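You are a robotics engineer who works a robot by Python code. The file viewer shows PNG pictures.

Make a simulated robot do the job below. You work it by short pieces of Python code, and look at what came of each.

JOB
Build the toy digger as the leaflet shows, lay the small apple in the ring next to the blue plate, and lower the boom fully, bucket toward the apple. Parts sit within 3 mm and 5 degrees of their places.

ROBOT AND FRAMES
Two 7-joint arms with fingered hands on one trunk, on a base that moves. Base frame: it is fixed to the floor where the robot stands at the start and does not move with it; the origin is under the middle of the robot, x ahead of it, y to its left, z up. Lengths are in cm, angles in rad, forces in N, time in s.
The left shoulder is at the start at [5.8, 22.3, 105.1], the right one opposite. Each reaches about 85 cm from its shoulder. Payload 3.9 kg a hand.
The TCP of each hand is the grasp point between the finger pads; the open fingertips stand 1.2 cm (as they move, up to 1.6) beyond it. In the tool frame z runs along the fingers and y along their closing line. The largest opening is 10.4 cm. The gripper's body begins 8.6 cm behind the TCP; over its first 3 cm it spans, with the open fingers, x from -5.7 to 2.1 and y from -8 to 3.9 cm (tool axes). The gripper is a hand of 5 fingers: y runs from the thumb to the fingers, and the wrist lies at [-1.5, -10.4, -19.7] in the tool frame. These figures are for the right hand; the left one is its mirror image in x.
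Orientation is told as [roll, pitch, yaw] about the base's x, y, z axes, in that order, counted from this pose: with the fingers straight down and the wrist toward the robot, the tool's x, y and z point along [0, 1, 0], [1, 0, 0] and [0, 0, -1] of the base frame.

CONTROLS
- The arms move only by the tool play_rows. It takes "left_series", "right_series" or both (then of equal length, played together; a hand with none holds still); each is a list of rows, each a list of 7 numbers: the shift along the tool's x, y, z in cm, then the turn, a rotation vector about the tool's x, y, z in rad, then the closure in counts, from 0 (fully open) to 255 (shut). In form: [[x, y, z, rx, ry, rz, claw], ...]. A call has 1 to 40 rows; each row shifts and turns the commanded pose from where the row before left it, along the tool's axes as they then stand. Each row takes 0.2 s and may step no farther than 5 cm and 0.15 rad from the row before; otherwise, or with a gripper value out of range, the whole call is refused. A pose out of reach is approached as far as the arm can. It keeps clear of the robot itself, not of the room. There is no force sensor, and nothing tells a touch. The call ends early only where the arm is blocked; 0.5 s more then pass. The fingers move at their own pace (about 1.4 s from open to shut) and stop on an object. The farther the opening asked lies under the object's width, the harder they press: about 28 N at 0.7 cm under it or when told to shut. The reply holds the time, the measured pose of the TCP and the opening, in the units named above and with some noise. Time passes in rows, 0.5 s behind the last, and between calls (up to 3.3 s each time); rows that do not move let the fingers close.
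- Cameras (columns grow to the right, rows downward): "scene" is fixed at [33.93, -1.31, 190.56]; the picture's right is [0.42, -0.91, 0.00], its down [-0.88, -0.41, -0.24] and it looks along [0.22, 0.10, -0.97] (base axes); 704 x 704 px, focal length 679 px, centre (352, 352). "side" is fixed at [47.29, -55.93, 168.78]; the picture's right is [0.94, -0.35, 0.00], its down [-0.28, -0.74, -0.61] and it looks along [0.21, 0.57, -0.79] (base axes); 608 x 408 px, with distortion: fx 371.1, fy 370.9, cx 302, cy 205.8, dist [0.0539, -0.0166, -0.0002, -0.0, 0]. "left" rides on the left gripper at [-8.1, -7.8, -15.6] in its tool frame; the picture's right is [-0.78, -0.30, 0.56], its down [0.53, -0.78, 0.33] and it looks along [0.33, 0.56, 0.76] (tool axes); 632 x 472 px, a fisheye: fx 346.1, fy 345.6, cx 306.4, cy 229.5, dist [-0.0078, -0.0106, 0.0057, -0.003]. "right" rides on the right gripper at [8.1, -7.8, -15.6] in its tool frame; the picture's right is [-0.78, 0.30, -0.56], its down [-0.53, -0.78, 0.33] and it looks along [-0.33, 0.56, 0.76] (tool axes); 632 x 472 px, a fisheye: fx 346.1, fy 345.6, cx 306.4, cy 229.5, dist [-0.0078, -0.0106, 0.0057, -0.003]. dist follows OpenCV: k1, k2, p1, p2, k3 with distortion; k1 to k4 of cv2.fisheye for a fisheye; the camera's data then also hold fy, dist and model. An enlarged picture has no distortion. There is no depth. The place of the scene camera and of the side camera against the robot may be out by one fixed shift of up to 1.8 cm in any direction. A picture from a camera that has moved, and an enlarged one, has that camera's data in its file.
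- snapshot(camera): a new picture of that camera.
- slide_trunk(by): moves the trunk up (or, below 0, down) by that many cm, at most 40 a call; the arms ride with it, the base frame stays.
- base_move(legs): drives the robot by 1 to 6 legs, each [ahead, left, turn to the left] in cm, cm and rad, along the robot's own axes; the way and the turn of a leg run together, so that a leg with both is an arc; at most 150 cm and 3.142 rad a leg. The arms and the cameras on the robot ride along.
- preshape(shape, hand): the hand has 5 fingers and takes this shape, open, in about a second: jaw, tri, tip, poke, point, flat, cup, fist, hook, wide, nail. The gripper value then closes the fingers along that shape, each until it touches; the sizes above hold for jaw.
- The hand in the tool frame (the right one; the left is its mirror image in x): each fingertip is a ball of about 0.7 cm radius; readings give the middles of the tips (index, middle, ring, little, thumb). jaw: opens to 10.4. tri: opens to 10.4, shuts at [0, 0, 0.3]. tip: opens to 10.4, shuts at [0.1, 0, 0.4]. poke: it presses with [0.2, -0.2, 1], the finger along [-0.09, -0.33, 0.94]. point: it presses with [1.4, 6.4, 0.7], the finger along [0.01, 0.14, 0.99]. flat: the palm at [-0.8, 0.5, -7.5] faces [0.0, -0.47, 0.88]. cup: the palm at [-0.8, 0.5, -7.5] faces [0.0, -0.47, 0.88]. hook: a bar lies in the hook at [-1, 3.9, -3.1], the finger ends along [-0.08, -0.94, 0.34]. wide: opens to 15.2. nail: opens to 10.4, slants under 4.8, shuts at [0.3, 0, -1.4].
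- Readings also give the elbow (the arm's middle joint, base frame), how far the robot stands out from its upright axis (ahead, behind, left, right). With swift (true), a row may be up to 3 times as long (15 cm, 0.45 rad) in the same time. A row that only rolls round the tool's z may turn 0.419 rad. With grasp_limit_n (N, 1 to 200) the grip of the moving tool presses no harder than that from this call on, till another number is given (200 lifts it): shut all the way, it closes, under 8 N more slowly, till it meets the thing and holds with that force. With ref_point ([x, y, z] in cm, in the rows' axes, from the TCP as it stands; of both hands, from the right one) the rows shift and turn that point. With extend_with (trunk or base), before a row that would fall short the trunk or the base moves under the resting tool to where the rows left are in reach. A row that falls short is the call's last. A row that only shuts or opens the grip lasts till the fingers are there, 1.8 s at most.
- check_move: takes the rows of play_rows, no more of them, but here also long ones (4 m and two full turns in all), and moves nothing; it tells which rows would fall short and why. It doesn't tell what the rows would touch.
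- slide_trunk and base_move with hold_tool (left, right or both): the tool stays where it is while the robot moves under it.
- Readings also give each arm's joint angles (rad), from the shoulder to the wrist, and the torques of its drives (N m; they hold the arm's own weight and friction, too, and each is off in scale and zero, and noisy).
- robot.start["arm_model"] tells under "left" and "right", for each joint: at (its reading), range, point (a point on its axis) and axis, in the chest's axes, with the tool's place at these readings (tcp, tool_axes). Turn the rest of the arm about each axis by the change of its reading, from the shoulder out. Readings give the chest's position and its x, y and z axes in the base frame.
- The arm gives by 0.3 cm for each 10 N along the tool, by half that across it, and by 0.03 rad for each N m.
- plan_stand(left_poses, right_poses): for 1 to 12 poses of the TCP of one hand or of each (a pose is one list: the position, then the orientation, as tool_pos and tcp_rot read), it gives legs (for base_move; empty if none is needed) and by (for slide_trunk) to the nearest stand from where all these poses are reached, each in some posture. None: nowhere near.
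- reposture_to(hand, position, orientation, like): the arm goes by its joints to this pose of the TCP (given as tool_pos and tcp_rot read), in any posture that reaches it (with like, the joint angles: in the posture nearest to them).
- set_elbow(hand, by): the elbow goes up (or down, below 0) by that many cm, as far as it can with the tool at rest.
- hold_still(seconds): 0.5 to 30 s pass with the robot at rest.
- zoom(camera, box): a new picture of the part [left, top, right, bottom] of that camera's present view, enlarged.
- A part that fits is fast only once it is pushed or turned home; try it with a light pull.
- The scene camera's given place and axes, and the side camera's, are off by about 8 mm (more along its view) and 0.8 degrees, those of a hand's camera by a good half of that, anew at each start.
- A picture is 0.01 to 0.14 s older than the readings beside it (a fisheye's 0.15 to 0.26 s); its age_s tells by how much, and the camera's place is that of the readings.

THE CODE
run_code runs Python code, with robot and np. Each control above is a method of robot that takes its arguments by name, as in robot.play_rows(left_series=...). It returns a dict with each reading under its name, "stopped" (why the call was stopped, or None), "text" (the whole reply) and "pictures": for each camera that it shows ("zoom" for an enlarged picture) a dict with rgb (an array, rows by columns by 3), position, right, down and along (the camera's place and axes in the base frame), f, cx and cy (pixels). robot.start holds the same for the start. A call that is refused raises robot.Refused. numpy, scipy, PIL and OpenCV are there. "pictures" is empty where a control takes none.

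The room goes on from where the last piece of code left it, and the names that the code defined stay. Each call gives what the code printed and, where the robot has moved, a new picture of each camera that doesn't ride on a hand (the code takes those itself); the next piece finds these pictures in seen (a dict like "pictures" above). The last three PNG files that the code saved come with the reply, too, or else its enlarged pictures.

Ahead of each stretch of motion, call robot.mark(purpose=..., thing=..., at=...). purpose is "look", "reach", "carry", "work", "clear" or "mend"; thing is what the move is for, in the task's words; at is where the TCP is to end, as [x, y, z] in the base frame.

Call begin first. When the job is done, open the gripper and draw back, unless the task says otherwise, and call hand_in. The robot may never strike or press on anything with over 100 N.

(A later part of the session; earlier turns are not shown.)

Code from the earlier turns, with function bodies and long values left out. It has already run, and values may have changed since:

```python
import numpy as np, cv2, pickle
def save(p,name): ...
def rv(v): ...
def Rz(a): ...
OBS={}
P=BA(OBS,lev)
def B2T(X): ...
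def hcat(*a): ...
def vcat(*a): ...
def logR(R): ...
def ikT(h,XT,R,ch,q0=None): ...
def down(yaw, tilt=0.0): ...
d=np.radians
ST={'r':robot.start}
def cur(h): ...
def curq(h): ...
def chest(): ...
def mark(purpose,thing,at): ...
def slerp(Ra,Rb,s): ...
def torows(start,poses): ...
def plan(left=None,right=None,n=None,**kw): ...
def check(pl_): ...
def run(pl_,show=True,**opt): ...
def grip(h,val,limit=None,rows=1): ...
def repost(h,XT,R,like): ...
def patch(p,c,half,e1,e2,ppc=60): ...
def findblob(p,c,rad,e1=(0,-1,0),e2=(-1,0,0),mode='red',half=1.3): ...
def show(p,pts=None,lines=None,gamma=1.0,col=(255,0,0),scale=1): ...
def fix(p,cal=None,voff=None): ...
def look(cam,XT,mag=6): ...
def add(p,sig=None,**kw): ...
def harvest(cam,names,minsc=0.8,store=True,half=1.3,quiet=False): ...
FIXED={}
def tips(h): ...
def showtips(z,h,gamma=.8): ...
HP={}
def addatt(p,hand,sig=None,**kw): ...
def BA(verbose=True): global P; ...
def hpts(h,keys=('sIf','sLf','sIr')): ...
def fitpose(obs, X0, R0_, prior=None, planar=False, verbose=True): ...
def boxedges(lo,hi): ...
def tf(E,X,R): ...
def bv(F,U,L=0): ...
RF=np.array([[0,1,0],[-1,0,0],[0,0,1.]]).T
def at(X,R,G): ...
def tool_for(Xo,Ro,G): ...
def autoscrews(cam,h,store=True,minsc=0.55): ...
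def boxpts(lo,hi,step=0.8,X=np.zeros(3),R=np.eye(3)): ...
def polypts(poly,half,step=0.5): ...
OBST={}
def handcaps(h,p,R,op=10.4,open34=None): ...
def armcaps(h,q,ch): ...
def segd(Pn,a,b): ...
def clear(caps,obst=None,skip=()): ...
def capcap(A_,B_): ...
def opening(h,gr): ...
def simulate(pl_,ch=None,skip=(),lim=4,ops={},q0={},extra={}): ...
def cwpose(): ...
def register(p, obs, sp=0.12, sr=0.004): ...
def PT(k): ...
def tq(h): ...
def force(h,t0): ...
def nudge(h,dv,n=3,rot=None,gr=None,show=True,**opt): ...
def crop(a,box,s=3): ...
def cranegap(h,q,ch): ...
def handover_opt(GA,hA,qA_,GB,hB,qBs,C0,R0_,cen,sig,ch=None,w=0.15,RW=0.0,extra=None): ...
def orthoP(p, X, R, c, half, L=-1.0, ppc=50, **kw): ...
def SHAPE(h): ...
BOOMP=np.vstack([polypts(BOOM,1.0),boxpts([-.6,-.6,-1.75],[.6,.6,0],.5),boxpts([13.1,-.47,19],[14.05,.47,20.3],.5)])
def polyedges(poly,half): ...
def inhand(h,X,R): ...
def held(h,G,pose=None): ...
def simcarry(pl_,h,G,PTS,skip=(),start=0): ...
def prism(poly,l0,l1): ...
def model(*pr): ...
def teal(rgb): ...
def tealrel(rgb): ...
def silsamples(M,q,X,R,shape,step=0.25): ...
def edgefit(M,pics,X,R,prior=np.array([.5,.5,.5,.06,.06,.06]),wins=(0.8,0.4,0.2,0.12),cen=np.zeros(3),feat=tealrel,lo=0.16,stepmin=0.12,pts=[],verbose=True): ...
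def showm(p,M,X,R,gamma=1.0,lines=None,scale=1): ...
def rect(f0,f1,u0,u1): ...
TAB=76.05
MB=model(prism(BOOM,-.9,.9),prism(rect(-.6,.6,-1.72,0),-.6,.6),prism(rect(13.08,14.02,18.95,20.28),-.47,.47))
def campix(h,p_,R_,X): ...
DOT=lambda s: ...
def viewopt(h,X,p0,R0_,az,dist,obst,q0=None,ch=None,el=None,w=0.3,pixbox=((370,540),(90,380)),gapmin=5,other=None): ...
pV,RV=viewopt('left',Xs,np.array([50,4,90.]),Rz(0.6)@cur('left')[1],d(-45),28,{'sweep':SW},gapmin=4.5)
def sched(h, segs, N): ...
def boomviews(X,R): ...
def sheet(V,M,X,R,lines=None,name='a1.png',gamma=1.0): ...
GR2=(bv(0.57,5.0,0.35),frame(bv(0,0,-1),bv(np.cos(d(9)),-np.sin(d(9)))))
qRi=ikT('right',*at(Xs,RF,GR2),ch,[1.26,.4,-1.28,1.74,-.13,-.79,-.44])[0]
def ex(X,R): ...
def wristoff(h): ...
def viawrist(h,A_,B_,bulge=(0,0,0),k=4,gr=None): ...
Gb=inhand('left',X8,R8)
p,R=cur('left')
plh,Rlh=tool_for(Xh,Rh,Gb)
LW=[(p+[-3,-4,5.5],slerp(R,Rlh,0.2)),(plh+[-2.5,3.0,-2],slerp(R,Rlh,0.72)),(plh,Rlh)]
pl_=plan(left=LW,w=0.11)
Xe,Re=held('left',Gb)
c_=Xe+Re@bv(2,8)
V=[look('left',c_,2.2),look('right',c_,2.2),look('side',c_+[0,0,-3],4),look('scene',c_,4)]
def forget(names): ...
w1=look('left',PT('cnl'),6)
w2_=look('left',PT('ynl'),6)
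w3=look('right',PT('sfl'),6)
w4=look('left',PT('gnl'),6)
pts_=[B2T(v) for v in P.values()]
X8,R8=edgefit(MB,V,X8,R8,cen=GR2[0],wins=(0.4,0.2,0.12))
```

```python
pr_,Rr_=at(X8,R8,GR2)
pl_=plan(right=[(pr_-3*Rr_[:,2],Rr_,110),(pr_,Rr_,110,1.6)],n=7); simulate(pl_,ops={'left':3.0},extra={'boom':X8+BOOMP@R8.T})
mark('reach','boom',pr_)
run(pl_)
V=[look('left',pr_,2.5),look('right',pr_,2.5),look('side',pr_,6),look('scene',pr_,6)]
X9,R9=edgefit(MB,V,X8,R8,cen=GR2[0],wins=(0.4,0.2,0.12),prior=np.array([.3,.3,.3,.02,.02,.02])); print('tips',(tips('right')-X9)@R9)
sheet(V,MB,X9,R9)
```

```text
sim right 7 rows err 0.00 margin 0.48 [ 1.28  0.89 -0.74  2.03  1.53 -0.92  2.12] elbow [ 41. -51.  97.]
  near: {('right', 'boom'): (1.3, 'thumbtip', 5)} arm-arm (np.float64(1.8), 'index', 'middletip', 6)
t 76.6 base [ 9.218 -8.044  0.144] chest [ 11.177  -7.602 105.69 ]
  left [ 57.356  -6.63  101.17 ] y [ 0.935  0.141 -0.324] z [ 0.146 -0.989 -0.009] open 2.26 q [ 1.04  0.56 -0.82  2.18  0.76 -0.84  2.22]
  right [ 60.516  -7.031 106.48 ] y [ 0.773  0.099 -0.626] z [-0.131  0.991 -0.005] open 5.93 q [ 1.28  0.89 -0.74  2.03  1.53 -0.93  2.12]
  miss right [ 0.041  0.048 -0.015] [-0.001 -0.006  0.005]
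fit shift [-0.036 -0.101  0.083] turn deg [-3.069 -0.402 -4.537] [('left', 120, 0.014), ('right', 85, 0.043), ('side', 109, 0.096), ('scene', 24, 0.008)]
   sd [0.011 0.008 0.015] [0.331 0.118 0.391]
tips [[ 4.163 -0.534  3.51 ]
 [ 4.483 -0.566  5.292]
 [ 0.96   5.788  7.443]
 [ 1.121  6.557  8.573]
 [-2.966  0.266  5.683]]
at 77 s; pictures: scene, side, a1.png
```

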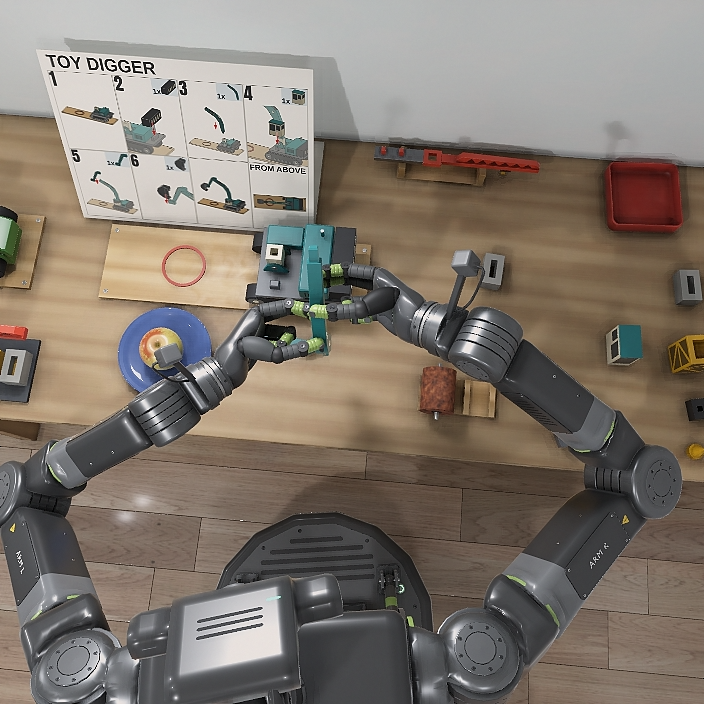

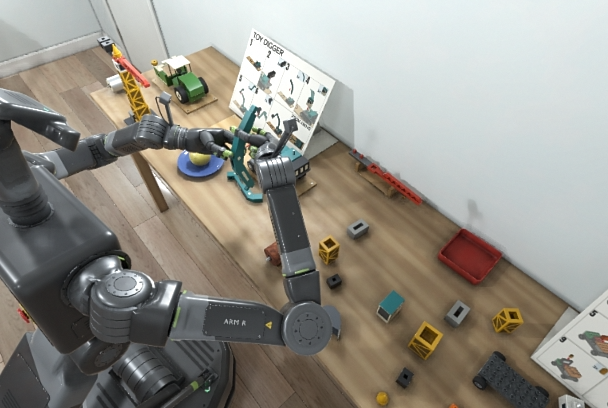

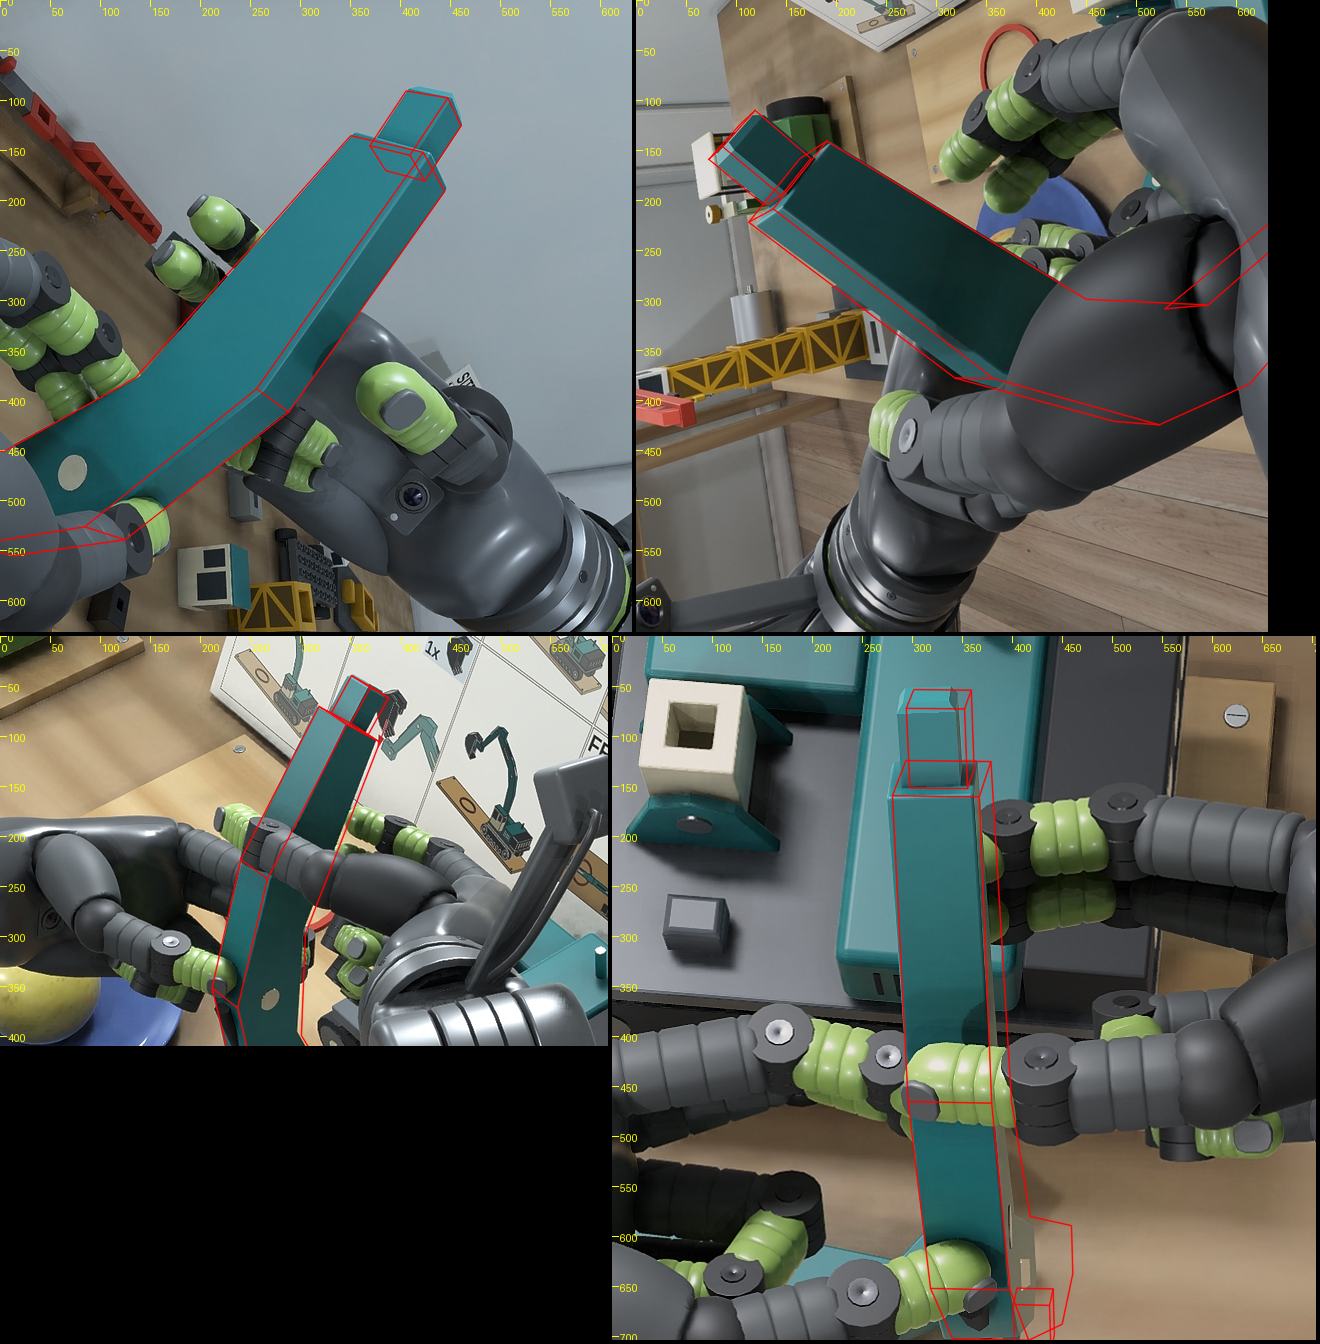

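```python
grip('right',255,rows=6)
print('L',ST['r']['left_fingertips'])
mark('clear','boom',cur('left')[0]-5*cur('left')[1][:,2])
grip('left',110,rows=2); print('R',ST['r']['right_fingertips'],ST['r']['right_opening'])
c_=X8+R8@bv(2,8)
V=[look('left',c_,2.2),look('right',c_,2.2),look('side',c_+[0,0,-3],4),look('scene',c_,4)]
X9,R9=edgefit(MB,V,X8,R8,cen=GR2[0],wins=(1.5,1.0,0.6,0.4,0.2,0.12),prior=np.array([.5,.5,.5,.1,.1,.1])); print('tips',(tips('right')-X9)@R9)
sheet(V,MB,X9,R9)
```

```text
grip right open 1.92 [[0.97, 1.6, 0.43], [-1.03, 1.69, 0.36], [-2.54, -0.66, -6.31], [-3.68, -0.72, -6.81], [0.0, -1.92, 0.24]]
L [[-0.95, 1.76, 0.4], [0.78, 1.93, 0.41], [2.48, -0.4, -6.63], [3.7, -0.6, -7.03], [-0.05, -2.34, 0.3]]
grip left open 5.96 [[-0.94, 3.67, 0.33], [0.86, 3.58, 0.37], [2.51, -0.71, -5.62], [3.71, -0.88, -6.23], [-0.01, -3.81, 0.27]]
R [[0.97, 1.6, 0.43], [-1.03, 1.69, 0.36], [-2.54, -0.38, -6.59], [-3.72, -0.5, -7.18], [-0.02, -2.2, 0.29]] 1.92
fit shift [-0.127 -0.026  0.08 ] turn deg [0.183 0.049 0.193] [('left', 127, 0.039), ('right', 44, 0.097), ('side', 194, 0.053), ('scene', 88, 0.017)]
   sd [0.013 0.007 0.018] [0.085 0.074 0.144]
tips [[ 2.151 -0.153  3.599]
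 [ 2.565 -0.074  5.558]
 [ 0.75   6.878  7.356]
 [ 0.822  7.473  8.538]
 [-1.438 -0.016  5.194]]
at 81 s; pictures: scene, side, a1.png
```

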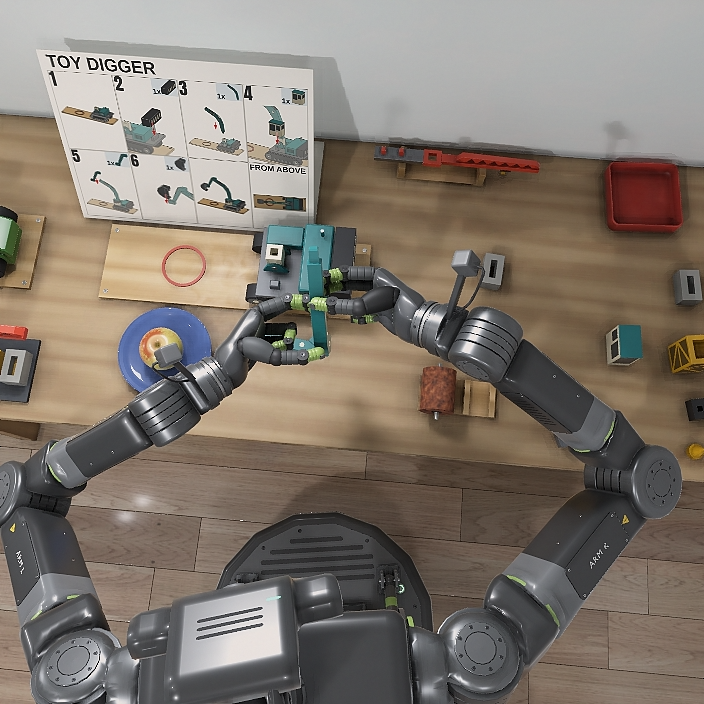

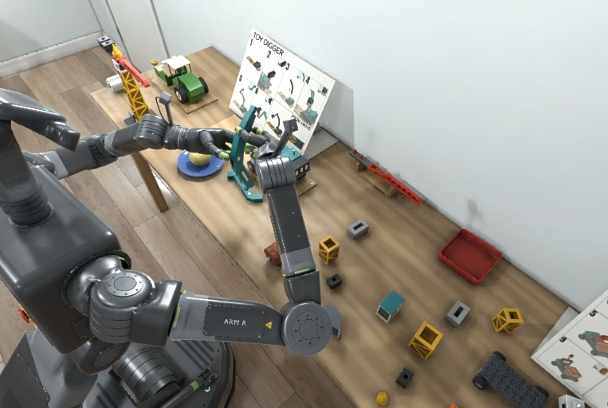

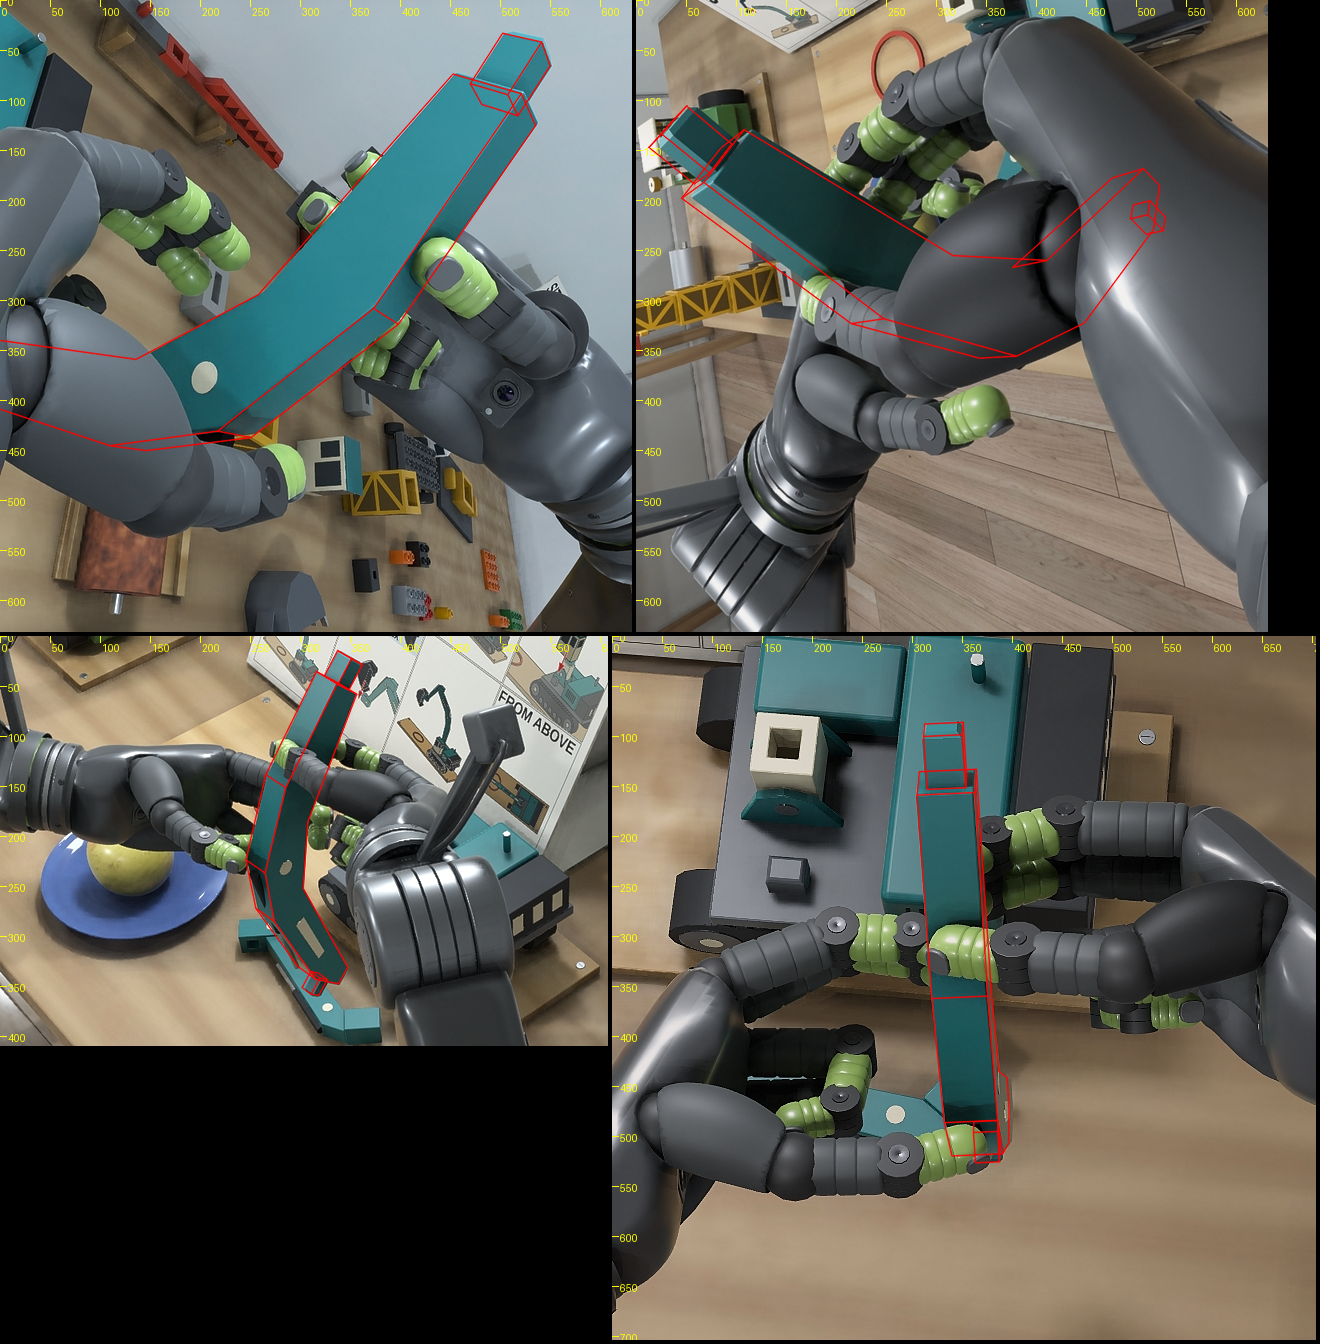

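```python
Xs=np.mean([PT(k) for k in ('sfl','sfr','snr','snl')],0); print(Xs)
SOCK=boxedges(Xs+[-1.28,-1.28,-3],Xs+[1.28,1.28,0])+boxedges(Xs+[-.65,-.65,-.01],Xs+[.65,.65,0])
Gb=inhand('right',X9,R9); pt,Rt=tool_for(Xs+[0,0,3.3],RF,Gb); p,R=cur('right')
def yawroll(Ra,Rb,sy,sr):
    ya=np.arctan2(Ra[1,1],Ra[0,1]); yb=np.arctan2(Rb[1,1],Rb[0,1]); dy=(yb-ya+np.pi)%(2*np.pi)-np.pi
    return Rz(dy*sy)@slerp(Ra,Rz(-dy)@Rb,sr)
RW=[]
for pos,sy,sr in ((p+[1,-3,1.5],0.08,0.03),([64,-9,107],0.4,0.27),([68,-6,104],0.7,0.53),([72,-1.5,100],0.92,0.8),(pt+[0,0,2.0],1,1)):
    RW.append((np.array(pos,float),yawroll(R9,RF,sy,sr)@Gb[1].T))
RW.append((pt,Rt,None,3))
pr0=plan(right=RW,w=0.115); print(len(pr0['right'][1]))
SW=np.vstack([held('right',Gb,(a,b))[0]+BOOMP[::6]@held('right',Gb,(a,b))[1].T for a,b,_ in pr0['right'][1][4:]]); print(SW.min(0),SW.max(0))
oth=handcaps('right',pt,Rt,3)+armcaps('right',qRi,chest())
pV2,RV2=viewopt('left',Xs,pV+[-6,6,-1],Rz(0.3)@RV,d(-45),30,{'sweep':SW},gapmin=4.5,other=oth,w=0.15)
pV3,RV3=viewopt('left',Xs,np.array([48,12,86.]),down(d(-20)),d(-45),30,{'sweep':SW},gapmin=4.5,other=oth,w=0.15)
```

```text
[74.204  2.749 86.735]
29
[ 52.414 -12.401  88.285] [ 75.204  18.055 111.645]
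view [52.347  7.012 86.756] y [ 0.357  0.286 -0.889] z [ 0.101 -0.958 -0.268] cam [ 55.513  19.684 100.87 ] az -42.17874540877584 D 28.912565275626058 pix [537.135  91.367] gap 4.501915913506142 q [ 1.1   0.99 -0.95  2.11  1.52 -1.09  2.25] 0.41 cost 0.14691647227278043
view [69.67  13.362 86.291] y [0.882 0.459 0.108] z [ 0.445 -0.732 -0.516] cam [ 57.131  17.125 100.378] az -40.099450946783946 D 26.158105605315278 pix [451.641 282.27 ] gap 2.7789455372631977 q [ 0.76  0.62 -0.53  1.81  0.67 -0.77  1.32] 0.71 cost 1.0815253378720358
at 81 s; pictures: none, as the robot has not moved
```

```python
pa,Ra=cur('left'); nR=len(pr0['right'][1])
LW=[(pa-4*Ra[:,2]+[-1,0,-1.0],slerp(Ra,RV2,0.1),110),(pV2+[0,-1,2],slerp(Ra,RV2,0.85),110),(pV2,RV2,110)]
pl_={'left':sched('left',[(11,LW)],nR+2),'right':sched('right',[(2,None),(nR,RW)],nR+2)}
simulate(pl_,ops={'right':2.9}); simcarry(pl_,'right',Gb,BOOMP,start=0); check(pl_)
```

```text
sim left 31 rows err 0.00 margin 0.26 [ 1.    0.95 -0.82  2.11  1.48 -1.18  2.24] elbow [24. 43. 92.]
sim right 31 rows err 63.66 margin 0.00 [ 0.86 -0.4   0.35  1.99 -0.19 -1.39  3.  ] elbow [ 37. -14.  83.]
  near: {('left', 'crane'): (4.8, 'wrist', 30), ('left', 'apple'): (3.8, 'palm', 10), ('left', 'table'): (2.9, 'fore', 0), ('right', 'roller'): (1.0, 'elbow', 11), ('right', 'table'): (2.0, 'elbow', 27)} arm-arm (np.float64(2.5), 'indextip', 'middle', 0)
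  load near: {'digger': (1.5, 30), 'other': (1.0, 0)}
right hand would fall short: row 14, 15, 16, 19, 20, 21, 22, 23, 24, 25, 26, 27, 28, 29 (row 14: joint 6, 7 at its end (1 is at the shoulder); short by 0.7 cm and 0.122 rad; the last pose is in reach with the trunk moved by 5.0 cm; with extend_with the robot looks for a place from which the rows are in reach)
left fingertips at the last pose, as now bent (base frame): [[48.3, 26.2, 83.9], [46.8, 25.7, 83.2], [41.8, 28.6, 88.0], [40.4, 28.7, 87.9], [45.8, 23.1, 90.1]]
right fingertips at the last pose, as now bent (base frame): [[67.9, 30.7, 93.6], [67.8, 30.9, 95.5], [61.9, 26.8, 97.3], [61.4, 26.7, 98.5], [69.1, 27.2, 95.1]]
at 81 s; pictures: scene, side
```

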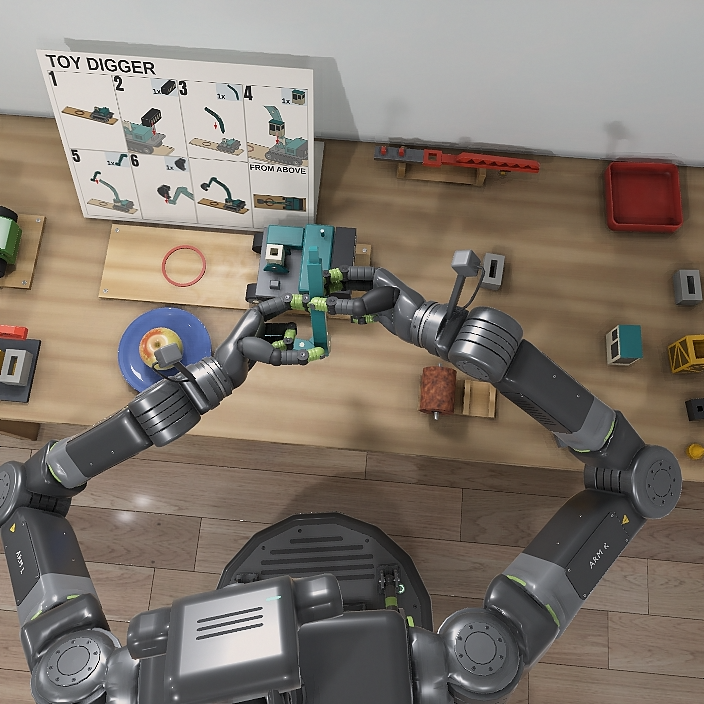

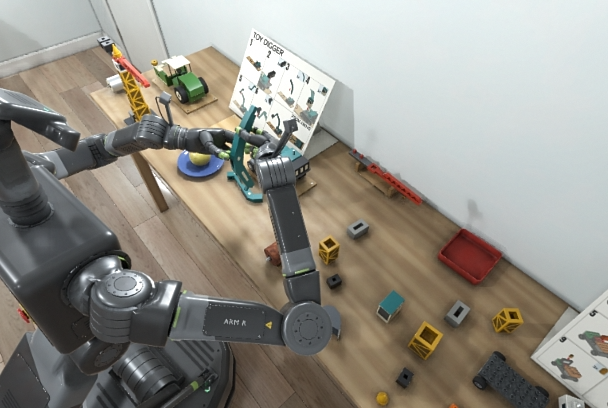

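```python
def yawroll2(Ra,Rb,sy,sr):
    ya=np.arctan2(Ra[1,1],Ra[0,1]); yb=np.arctan2(Rb[1,1],Rb[0,1]); dy=(yb-ya+np.pi)%(2*np.pi)-np.pi
    w_=logR(Ra.T@Rz(-dy)@Rb); ang=np.linalg.norm(w_); w2=w_/ang*(ang-2*np.pi)
    return Rz(dy*sy)@Ra@rv(w2*sr)
RW=[]
for pos,sy,sr in ((p+[0,-3,2.0],0.04,0.03),([61,-10,108],0.15,0.2),([63,-9,107],0.35,0.4),([66,-6,104],0.6,0.6),([71,-1.5,100],0.85,0.8),(pt+[0,0,2.0],1,1)):
    RW.append((np.array(pos,float),yawroll2(R9,RF,sy,sr)@Gb[1].T))
RW.append((pt,Rt,None,3))
pr0=plan(right=RW,w=0.135); nR=len(pr0['right'][1]); print(nR)
SW=np.vstack([held('right',Gb,(a,b))[0]+BOOMP[::6]@held('right',Gb,(a,b))[1].T for a,b,_ in pr0['right'][1][4:]]); print(SW.min(0),SW.max(0))
LW=[(pa-4*Ra[:,2]+[-1,0,-1.0],slerp(Ra,RV2,0.1),110),(pV2+[0,-1,2],slerp(Ra,RV2,0.85),110),(pV2,RV2,110)]
nR=38
pl_={'left':sched('left',[(11,LW)],nR+2),'right':sched('right',[(2,None),(nR,RW)],nR+2)}
print(max(np.linalg.norm(r[3:6]) for r in torows(*pl_['right'])))
simulate(pl_,ops={'right':2.9}); simcarry(pl_,'right',Gb,BOOMP,start=2); check(pl_)
```

```text
36
[ 58.546 -19.261  88.285] [ 81.467  17.669 120.562]
0.12529418767495906
sim left 40 rows err 0.00 margin 0.26 [ 1.01  0.95 -0.83  2.11  1.49 -1.17  2.24] elbow [24. 43. 93.]
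sim right 40 rows err 0.00 margin 0.24 [ 1.41  0.42 -1.39  1.76 -0.06 -0.83 -0.36] elbow [ 49. -36.  96.]
  near: {('left', 'crane'): (4.8, 'wrist', 39), ('left', 'apple'): (3.8, 'palm', 10), ('left', 'table'): (2.9, 'fore', 0), ('right', 'roller'): (2.9, 'fore', 25), ('right', 'table'): (-3.2, 'fore', 22)} arm-arm (np.float64(2.5), 'indextip', 'middle', 0)
  load near: {'digger': (1.5, 39), 'cw': (3.2, 6), 'other': (3.9, 2)}
every row is in reach
left fingertips at the last pose, as now bent (base frame): [[48.3, 26.2, 83.9], [46.8, 25.7, 83.2], [41.8, 28.6, 88.0], [40.4, 28.7, 87.9], [45.8, 23.1, 90.1]]
right fingertips at the last pose, as now bent (base frame): [[67.9, 30.6, 93.6], [67.8, 30.9, 95.5], [61.8, 26.8, 97.3], [61.3, 26.7, 98.5], [69.0, 27.2, 95.1]]
at 81 s; pictures: scene, side
```

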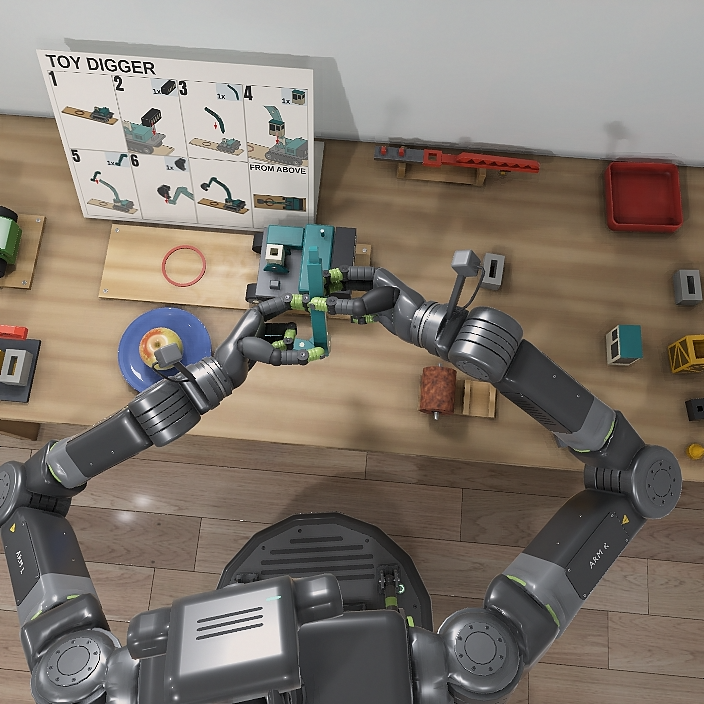

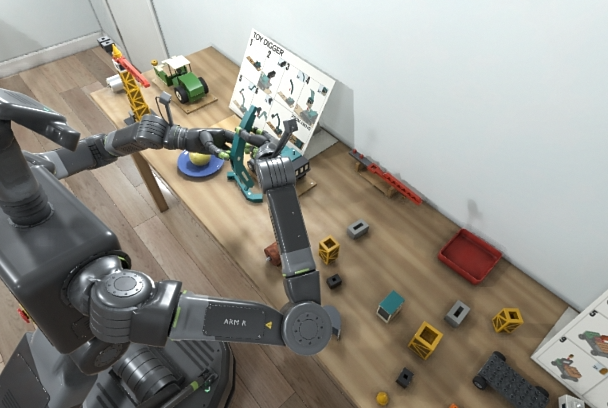

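```python
def clear(caps,obst=None,skip=()):
    out={}
    for k,Pn in (obst or OBST).items():
        if k in skip: continue
        out[k]=min((segd(Pn,a,b).min()-r,n) for n,a,b,r in caps)
    if obst is None:
        best=(99,'')
        for n,a,b,r in caps:
            S=np.linspace(a,b,12); dd=np.hypot(np.maximum(44.4-S[:,0],0),np.maximum(S[:,2]-TAB,0)).min()-r
            if dd<best[0]: best=(dd,n)
        out['table']=best
    return out
RW=[]
for pos,sy,sr in ((p+[-0.5,-3,3.5],0.04,0.025),([61,-9,113],0.15,0.2),([63,-7,113],0.35,0.4),([66,-4,109],0.6,0.6),([71,-0.5,103],0.85,0.8),(pt+[0,0,2.0],1,1)):
    RW.append((np.array(pos,float),yawroll2(R9,RF,sy,sr)@Gb[1].T))
RW.append((pt,Rt,None,3))
pl_={'left':sched('left',[(11,LW)],nR+2),'right':sched('right',[(2,None),(nR,RW)],nR+2)}
print(max(np.linalg.norm(r[3:6]) for r in torows(*pl_['right'])))
simulate(pl_,ops={'right':2.9},lim=6); simcarry(pl_,'right',Gb,BOOMP,start=2); check(pl_)
q=curq('right')
for i,(a_,b_,_) in enumerate(pl_['right'][1]):
    q,e,m,el=ikT('right',a_,b_,chest(),q)
    if i%4==0: print(i,q.round(2),el.round(0),(a_+b_@wristoff('right')).round(0))
```

```text
0.12641879882764323
sim left 40 rows err 0.00 margin 0.26 [ 1.01  0.95 -0.83  2.11  1.49 -1.17  2.24] elbow [24. 43. 93.]
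sim right 40 rows err 0.00 margin 0.25 [ 1.41  0.42 -1.39  1.76 -0.06 -0.83 -0.35] elbow [ 49. -36.  96.]
  near: {('left', 'crane'): (4.8, 'wrist', 39), ('left', 'apple'): (3.8, 'palm', 10), ('right', 'roller'): (4.2, 'fore', 24), ('right', 'table'): (1.6, 'elbow', 23)} arm-arm (np.float64(2.5), 'indextip', 'middle', 0)
  load near: {'digger': (1.5, 39), 'other': (3.8, 2)}
every row is in reach
left fingertips at the last pose, as now bent (base frame): [[48.3, 26.2, 83.9], [46.8, 25.7, 83.2], [41.8, 28.6, 88.0], [40.4, 28.7, 87.9], [45.8, 23.1, 90.1]]
right fingertips at the last pose, as now bent (base frame): [[67.9, 30.7, 93.6], [67.8, 30.9, 95.5], [61.9, 26.8, 97.3], [61.4, 26.7, 98.5], [69.1, 27.2, 95.1]]
0 [ 1.28  0.89 -0.74  2.03  1.53 -0.93  2.11] [ 41. -51.  97.] [ 54. -28. 112.]
4 [ 1.29  0.98 -0.68  2.13  1.4  -0.87  2.15] [ 40. -53.  98.] [ 51. -30. 114.]
8 [ 0.99  0.71 -0.36  2.24  0.88 -0.91  1.93] [ 41. -47.  89.] [ 49. -28. 111.]
12 [ 0.87  0.56 -0.36  2.26  0.44 -0.76  1.65] [ 40. -43.  85.] [ 48. -25. 108.]
16 [ 0.79  0.47 -0.42  2.2   0.05 -0.48  1.4 ] [ 39. -40.  82.] [ 50. -22. 104.]
20 [ 0.77  0.43 -0.49  2.11 -0.27 -0.3   1.16] [ 38. -39.  81.] [ 51. -20. 101.]
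24 [ 0.8   0.43 -0.57  2.02 -0.54 -0.19  0.93] [ 39. -39.  82.] [ 53. -18.  99.]
28 [ 1.    0.54 -0.86  1.95 -0.63 -0.35  0.69] [ 42. -41.  87.] [ 54. -16.  98.]
32 [ 1.33  0.58 -1.26  1.89 -0.42 -0.58  0.31] [ 46. -42.  94.] [ 54. -13.  99.]
36 [ 1.46  0.45 -1.39  1.8  -0.04 -0.81 -0.29] [ 49. -37.  97.] [ 54.  -8. 100.]
at 81 s; pictures: scene, side
```

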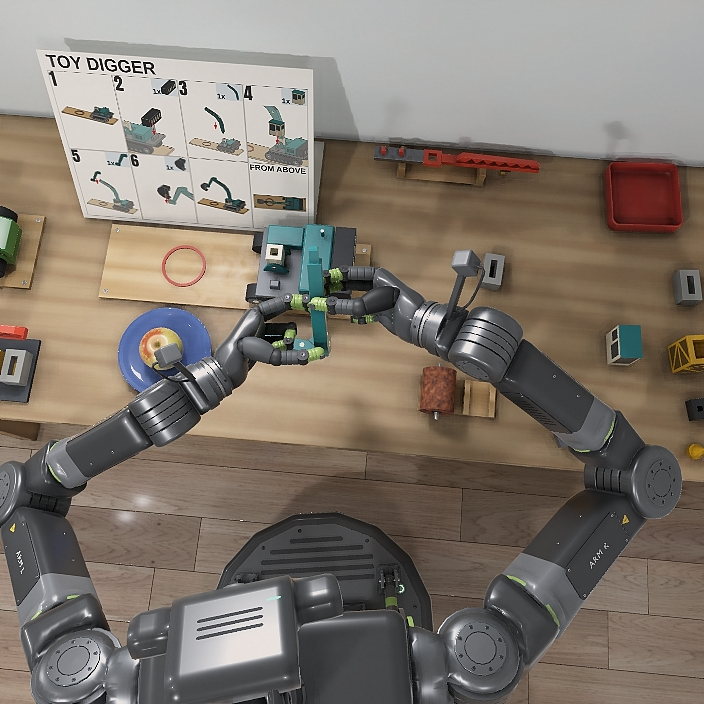

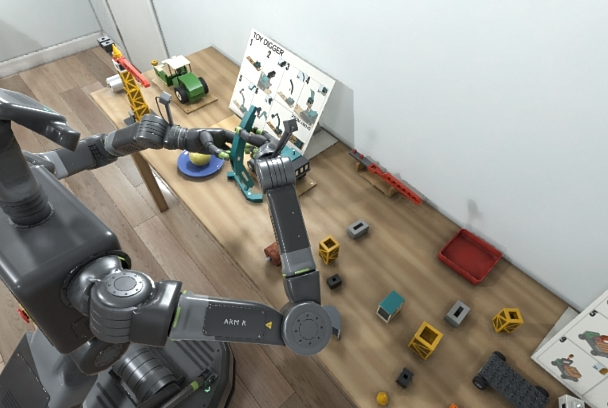

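```python
RW=[]
for pos,sy,sr in ((p+[0,-3,3.5],0.06,0.02),([64,-11,112],0.3,0.2),([67,-10,112],0.62,0.4),([70,-7,109],0.88,0.6),([72.5,-2,103],1.0,0.8),(pt+[0,0,2.0],1,1)):
    RW.append((np.array(pos,float),yawroll2(R9,RF,sy,sr)@Gb[1].T))
RW.append((pt,Rt,None,3))
pl_={'left':sched('left',[(11,LW)],nR+2),'right':sched('right',[(2,None),(nR,RW)],nR+2)}
print(max(np.linalg.norm(r[3:6]) for r in torows(*pl_['right'])))
simulate(pl_,ops={'right':2.9},lim=6); simcarry(pl_,'right',Gb,BOOMP,start=2); print(robot.check_move(**{h+'_series':torows(*v) for h,v in pl_.items()})['text'][:200])
q=curq('right')
for i,(a_,b_,_) in enumerate(pl_['right'][1]):
    q,e,m,el=ikT('right',a_,b_,chest(),q)
    if i%4==0: print(i,q.round(2),el.round(0),(a_+b_@wristoff('right')).round(0))
```

```text
0.12880258649758702
sim left 40 rows err 0.00 margin 0.26 [ 1.01  0.95 -0.83  2.11  1.49 -1.17  2.24] elbow [24. 43. 93.]
sim right 40 rows err 0.00 margin 0.21 [ 1.42  0.42 -1.39  1.76 -0.06 -0.83 -0.35] elbow [ 49. -36.  96.]
  near: {('left', 'crane'): (4.8, 'wrist', 39), ('left', 'apple'): (3.8, 'palm', 10), ('right', 'roller'): (3.2, 'elbow', 27), ('right', 'table'): (1.0, 'elbow', 17)} arm-arm (np.float64(2.5), 'indextip', 'middle', 0)
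  load near: {'digger': (1.5, 39), 'other': (3.8, 2)}
every row is in reach
left fingertips at the last pose, as now bent (base frame): [[48.3, 26.2, 83.9], [46.8, 25.7, 83.2], [41.8, 28.6, 88.0], [40.4, 28.7, 87.9], [45.8, 23.1, 90.1]]
right fingertips 
0 [ 1.28  0.89 -0.74  2.03  1.53 -0.93  2.11] [ 41. -51.  97.] [ 54. -28. 112.]
4 [ 1.31  0.98 -0.69  2.14  1.33 -0.9   2.25] [ 40. -53.  98.] [ 51. -29. 114.]
8 [ 0.95  0.59 -0.3   2.27  0.66 -1.15  2.01] [ 41. -44.  87.] [ 48. -27. 111.]
12 [ 0.86  0.44 -0.36  2.3   0.11 -1.06  1.76] [ 40. -39.  83.] [ 47. -23. 108.]
16 [ 0.81  0.36 -0.49  2.23 -0.44 -0.88  1.62] [ 39. -37.  81.] [ 48. -18. 104.]
20 [ 0.84  0.38 -0.62  2.12 -0.77 -0.79  1.44] [ 40. -37.  82.] [ 49. -16. 101.]
24 [ 0.92  0.43 -0.78  2.02 -0.97 -0.76  1.19] [ 41. -38.  84.] [ 51. -14.  99.]
28 [ 1.07  0.5  -0.99  1.95 -0.8  -0.76  0.77] [ 44. -40.  88.] [ 52. -13.  98.]
32 [ 1.29  0.52 -1.24  1.89 -0.49 -0.79  0.3 ] [ 47. -40.  93.] [ 53. -11.  98.]
36 [ 1.45  0.44 -1.39  1.8  -0.07 -0.83 -0.27] [ 49. -37.  97.] [ 54.  -7. 100.]
at 81 s; pictures: scene, side
```

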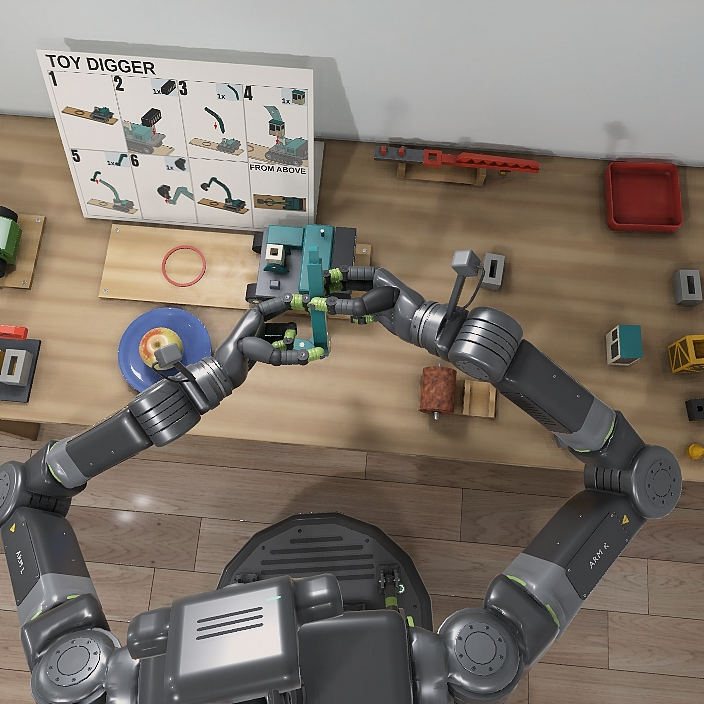

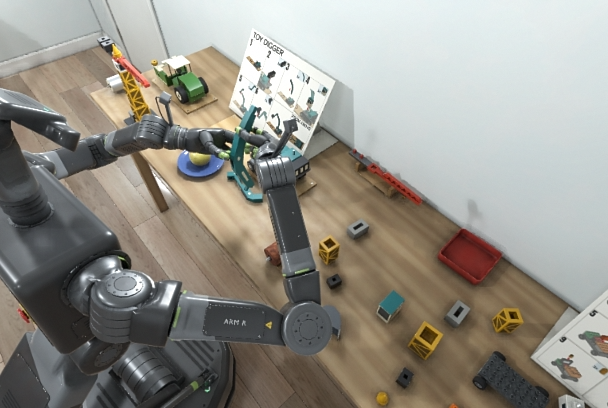

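```python
RW=[]
for pos,sy,sr in ((p+[0,-3,3.5],0.06,0.02),([66,-11,115],0.3,0.2),([70,-10,117],0.62,0.4),([72,-7,114],0.88,0.6),([73.5,-2,106],1.0,0.8),(pt+[0,0,2.0],1,1)):
    RW.append((np.array(pos,float),yawroll2(R9,RF,sy,sr)@Gb[1].T))
RW.append((pt,Rt,None,3))
pl_={'left':sched('left',[(11,LW)],nR+2),'right':sched('right',[(2,None),(nR,RW)],nR+2)}
simulate(pl_,ops={'right':2.9},lim=6); simcarry(pl_,'right',Gb,BOOMP,start=2); txt=robot.check_move(**{h+'_series':torows(*v) for h,v in pl_.items()})['text']; print(txt[:100])
if txt.startswith('every'):
    mark('carry','boom',pt-[0,0,3.3])
    run(pl_); print(ST['r']['right_fingertips'],B2T(ST['r']['right_elbow']))
    Xe,Re=held('right',Gb)
    def boomviews(X,R): return [look('left',Xs+[0,0,1.5],5),look('right',Xs+[0,0,2],4),look('left',X+R@bv(4,10),2.2),look('scene',X+R@bv(5,8),4),look('side',X+R@bv(5,10),4.5)]
    V=boomviews(Xe,Re); sheet(V,MB,Xe,Re,SOCK)
```

```text
sim left 40 rows err 0.00 margin 0.26 [ 1.01  0.95 -0.83  2.11  1.49 -1.17  2.24] elbow [24. 43. 93.]
sim right 40 rows err 0.00 margin 0.31 [ 1.42  0.42 -1.39  1.76 -0.06 -0.83 -0.35] elbow [ 49. -36.  96.]
  near: {('left', 'crane'): (4.8, 'wrist', 39), ('left', 'apple'): (3.8, 'palm', 10), ('right', 'roller'): (2.1, 'elbow', 18), ('right', 'table'): (3.7, 'elbow', 17)} arm-arm (np.float64(2.5), 'indextip', 'middle', 0)
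  load near: {'digger': (1.5, 39), 'other': (3.8, 2)}
every row is in reach
left fingertips at the last pose, as now bent (base frame): [[48.3, 26.2, 83.9
t 90.2 base [ 9.227 -8.048  0.144] chest [ 11.146  -7.569 105.71 ]
  left [52.187  6.851 86.79 ] y [ 0.356  0.288 -0.889] z [ 0.104 -0.958 -0.268] open 5.96 q [ 1.    0.94 -0.81  2.11  1.48 -1.18  2.25]
  right [74.061  3.367 94.87 ] y [-0.003  0.986 -0.165] z [1.    0.003 0.001] open 1.77 q [ 1.87  0.38 -1.96  1.77 -0.12 -0.87  0.26]
  miss left [-0.16  -0.161  0.034] [ 0.001 -0.001  0.003]
  miss right [ 0.135 -0.111  0.02 ] [-0.003  0.003  0.   ]
[[0.78, 1.58, 0.41], [-0.71, 1.62, 0.47], [-2.54, -0.38, -6.59], [-3.72, -0.5, -7.18], [0.1, -2.05, 0.25]] [ 49.928 -34.802 108.52 ]
at 90 s; pictures: scene, side, a1.png
```

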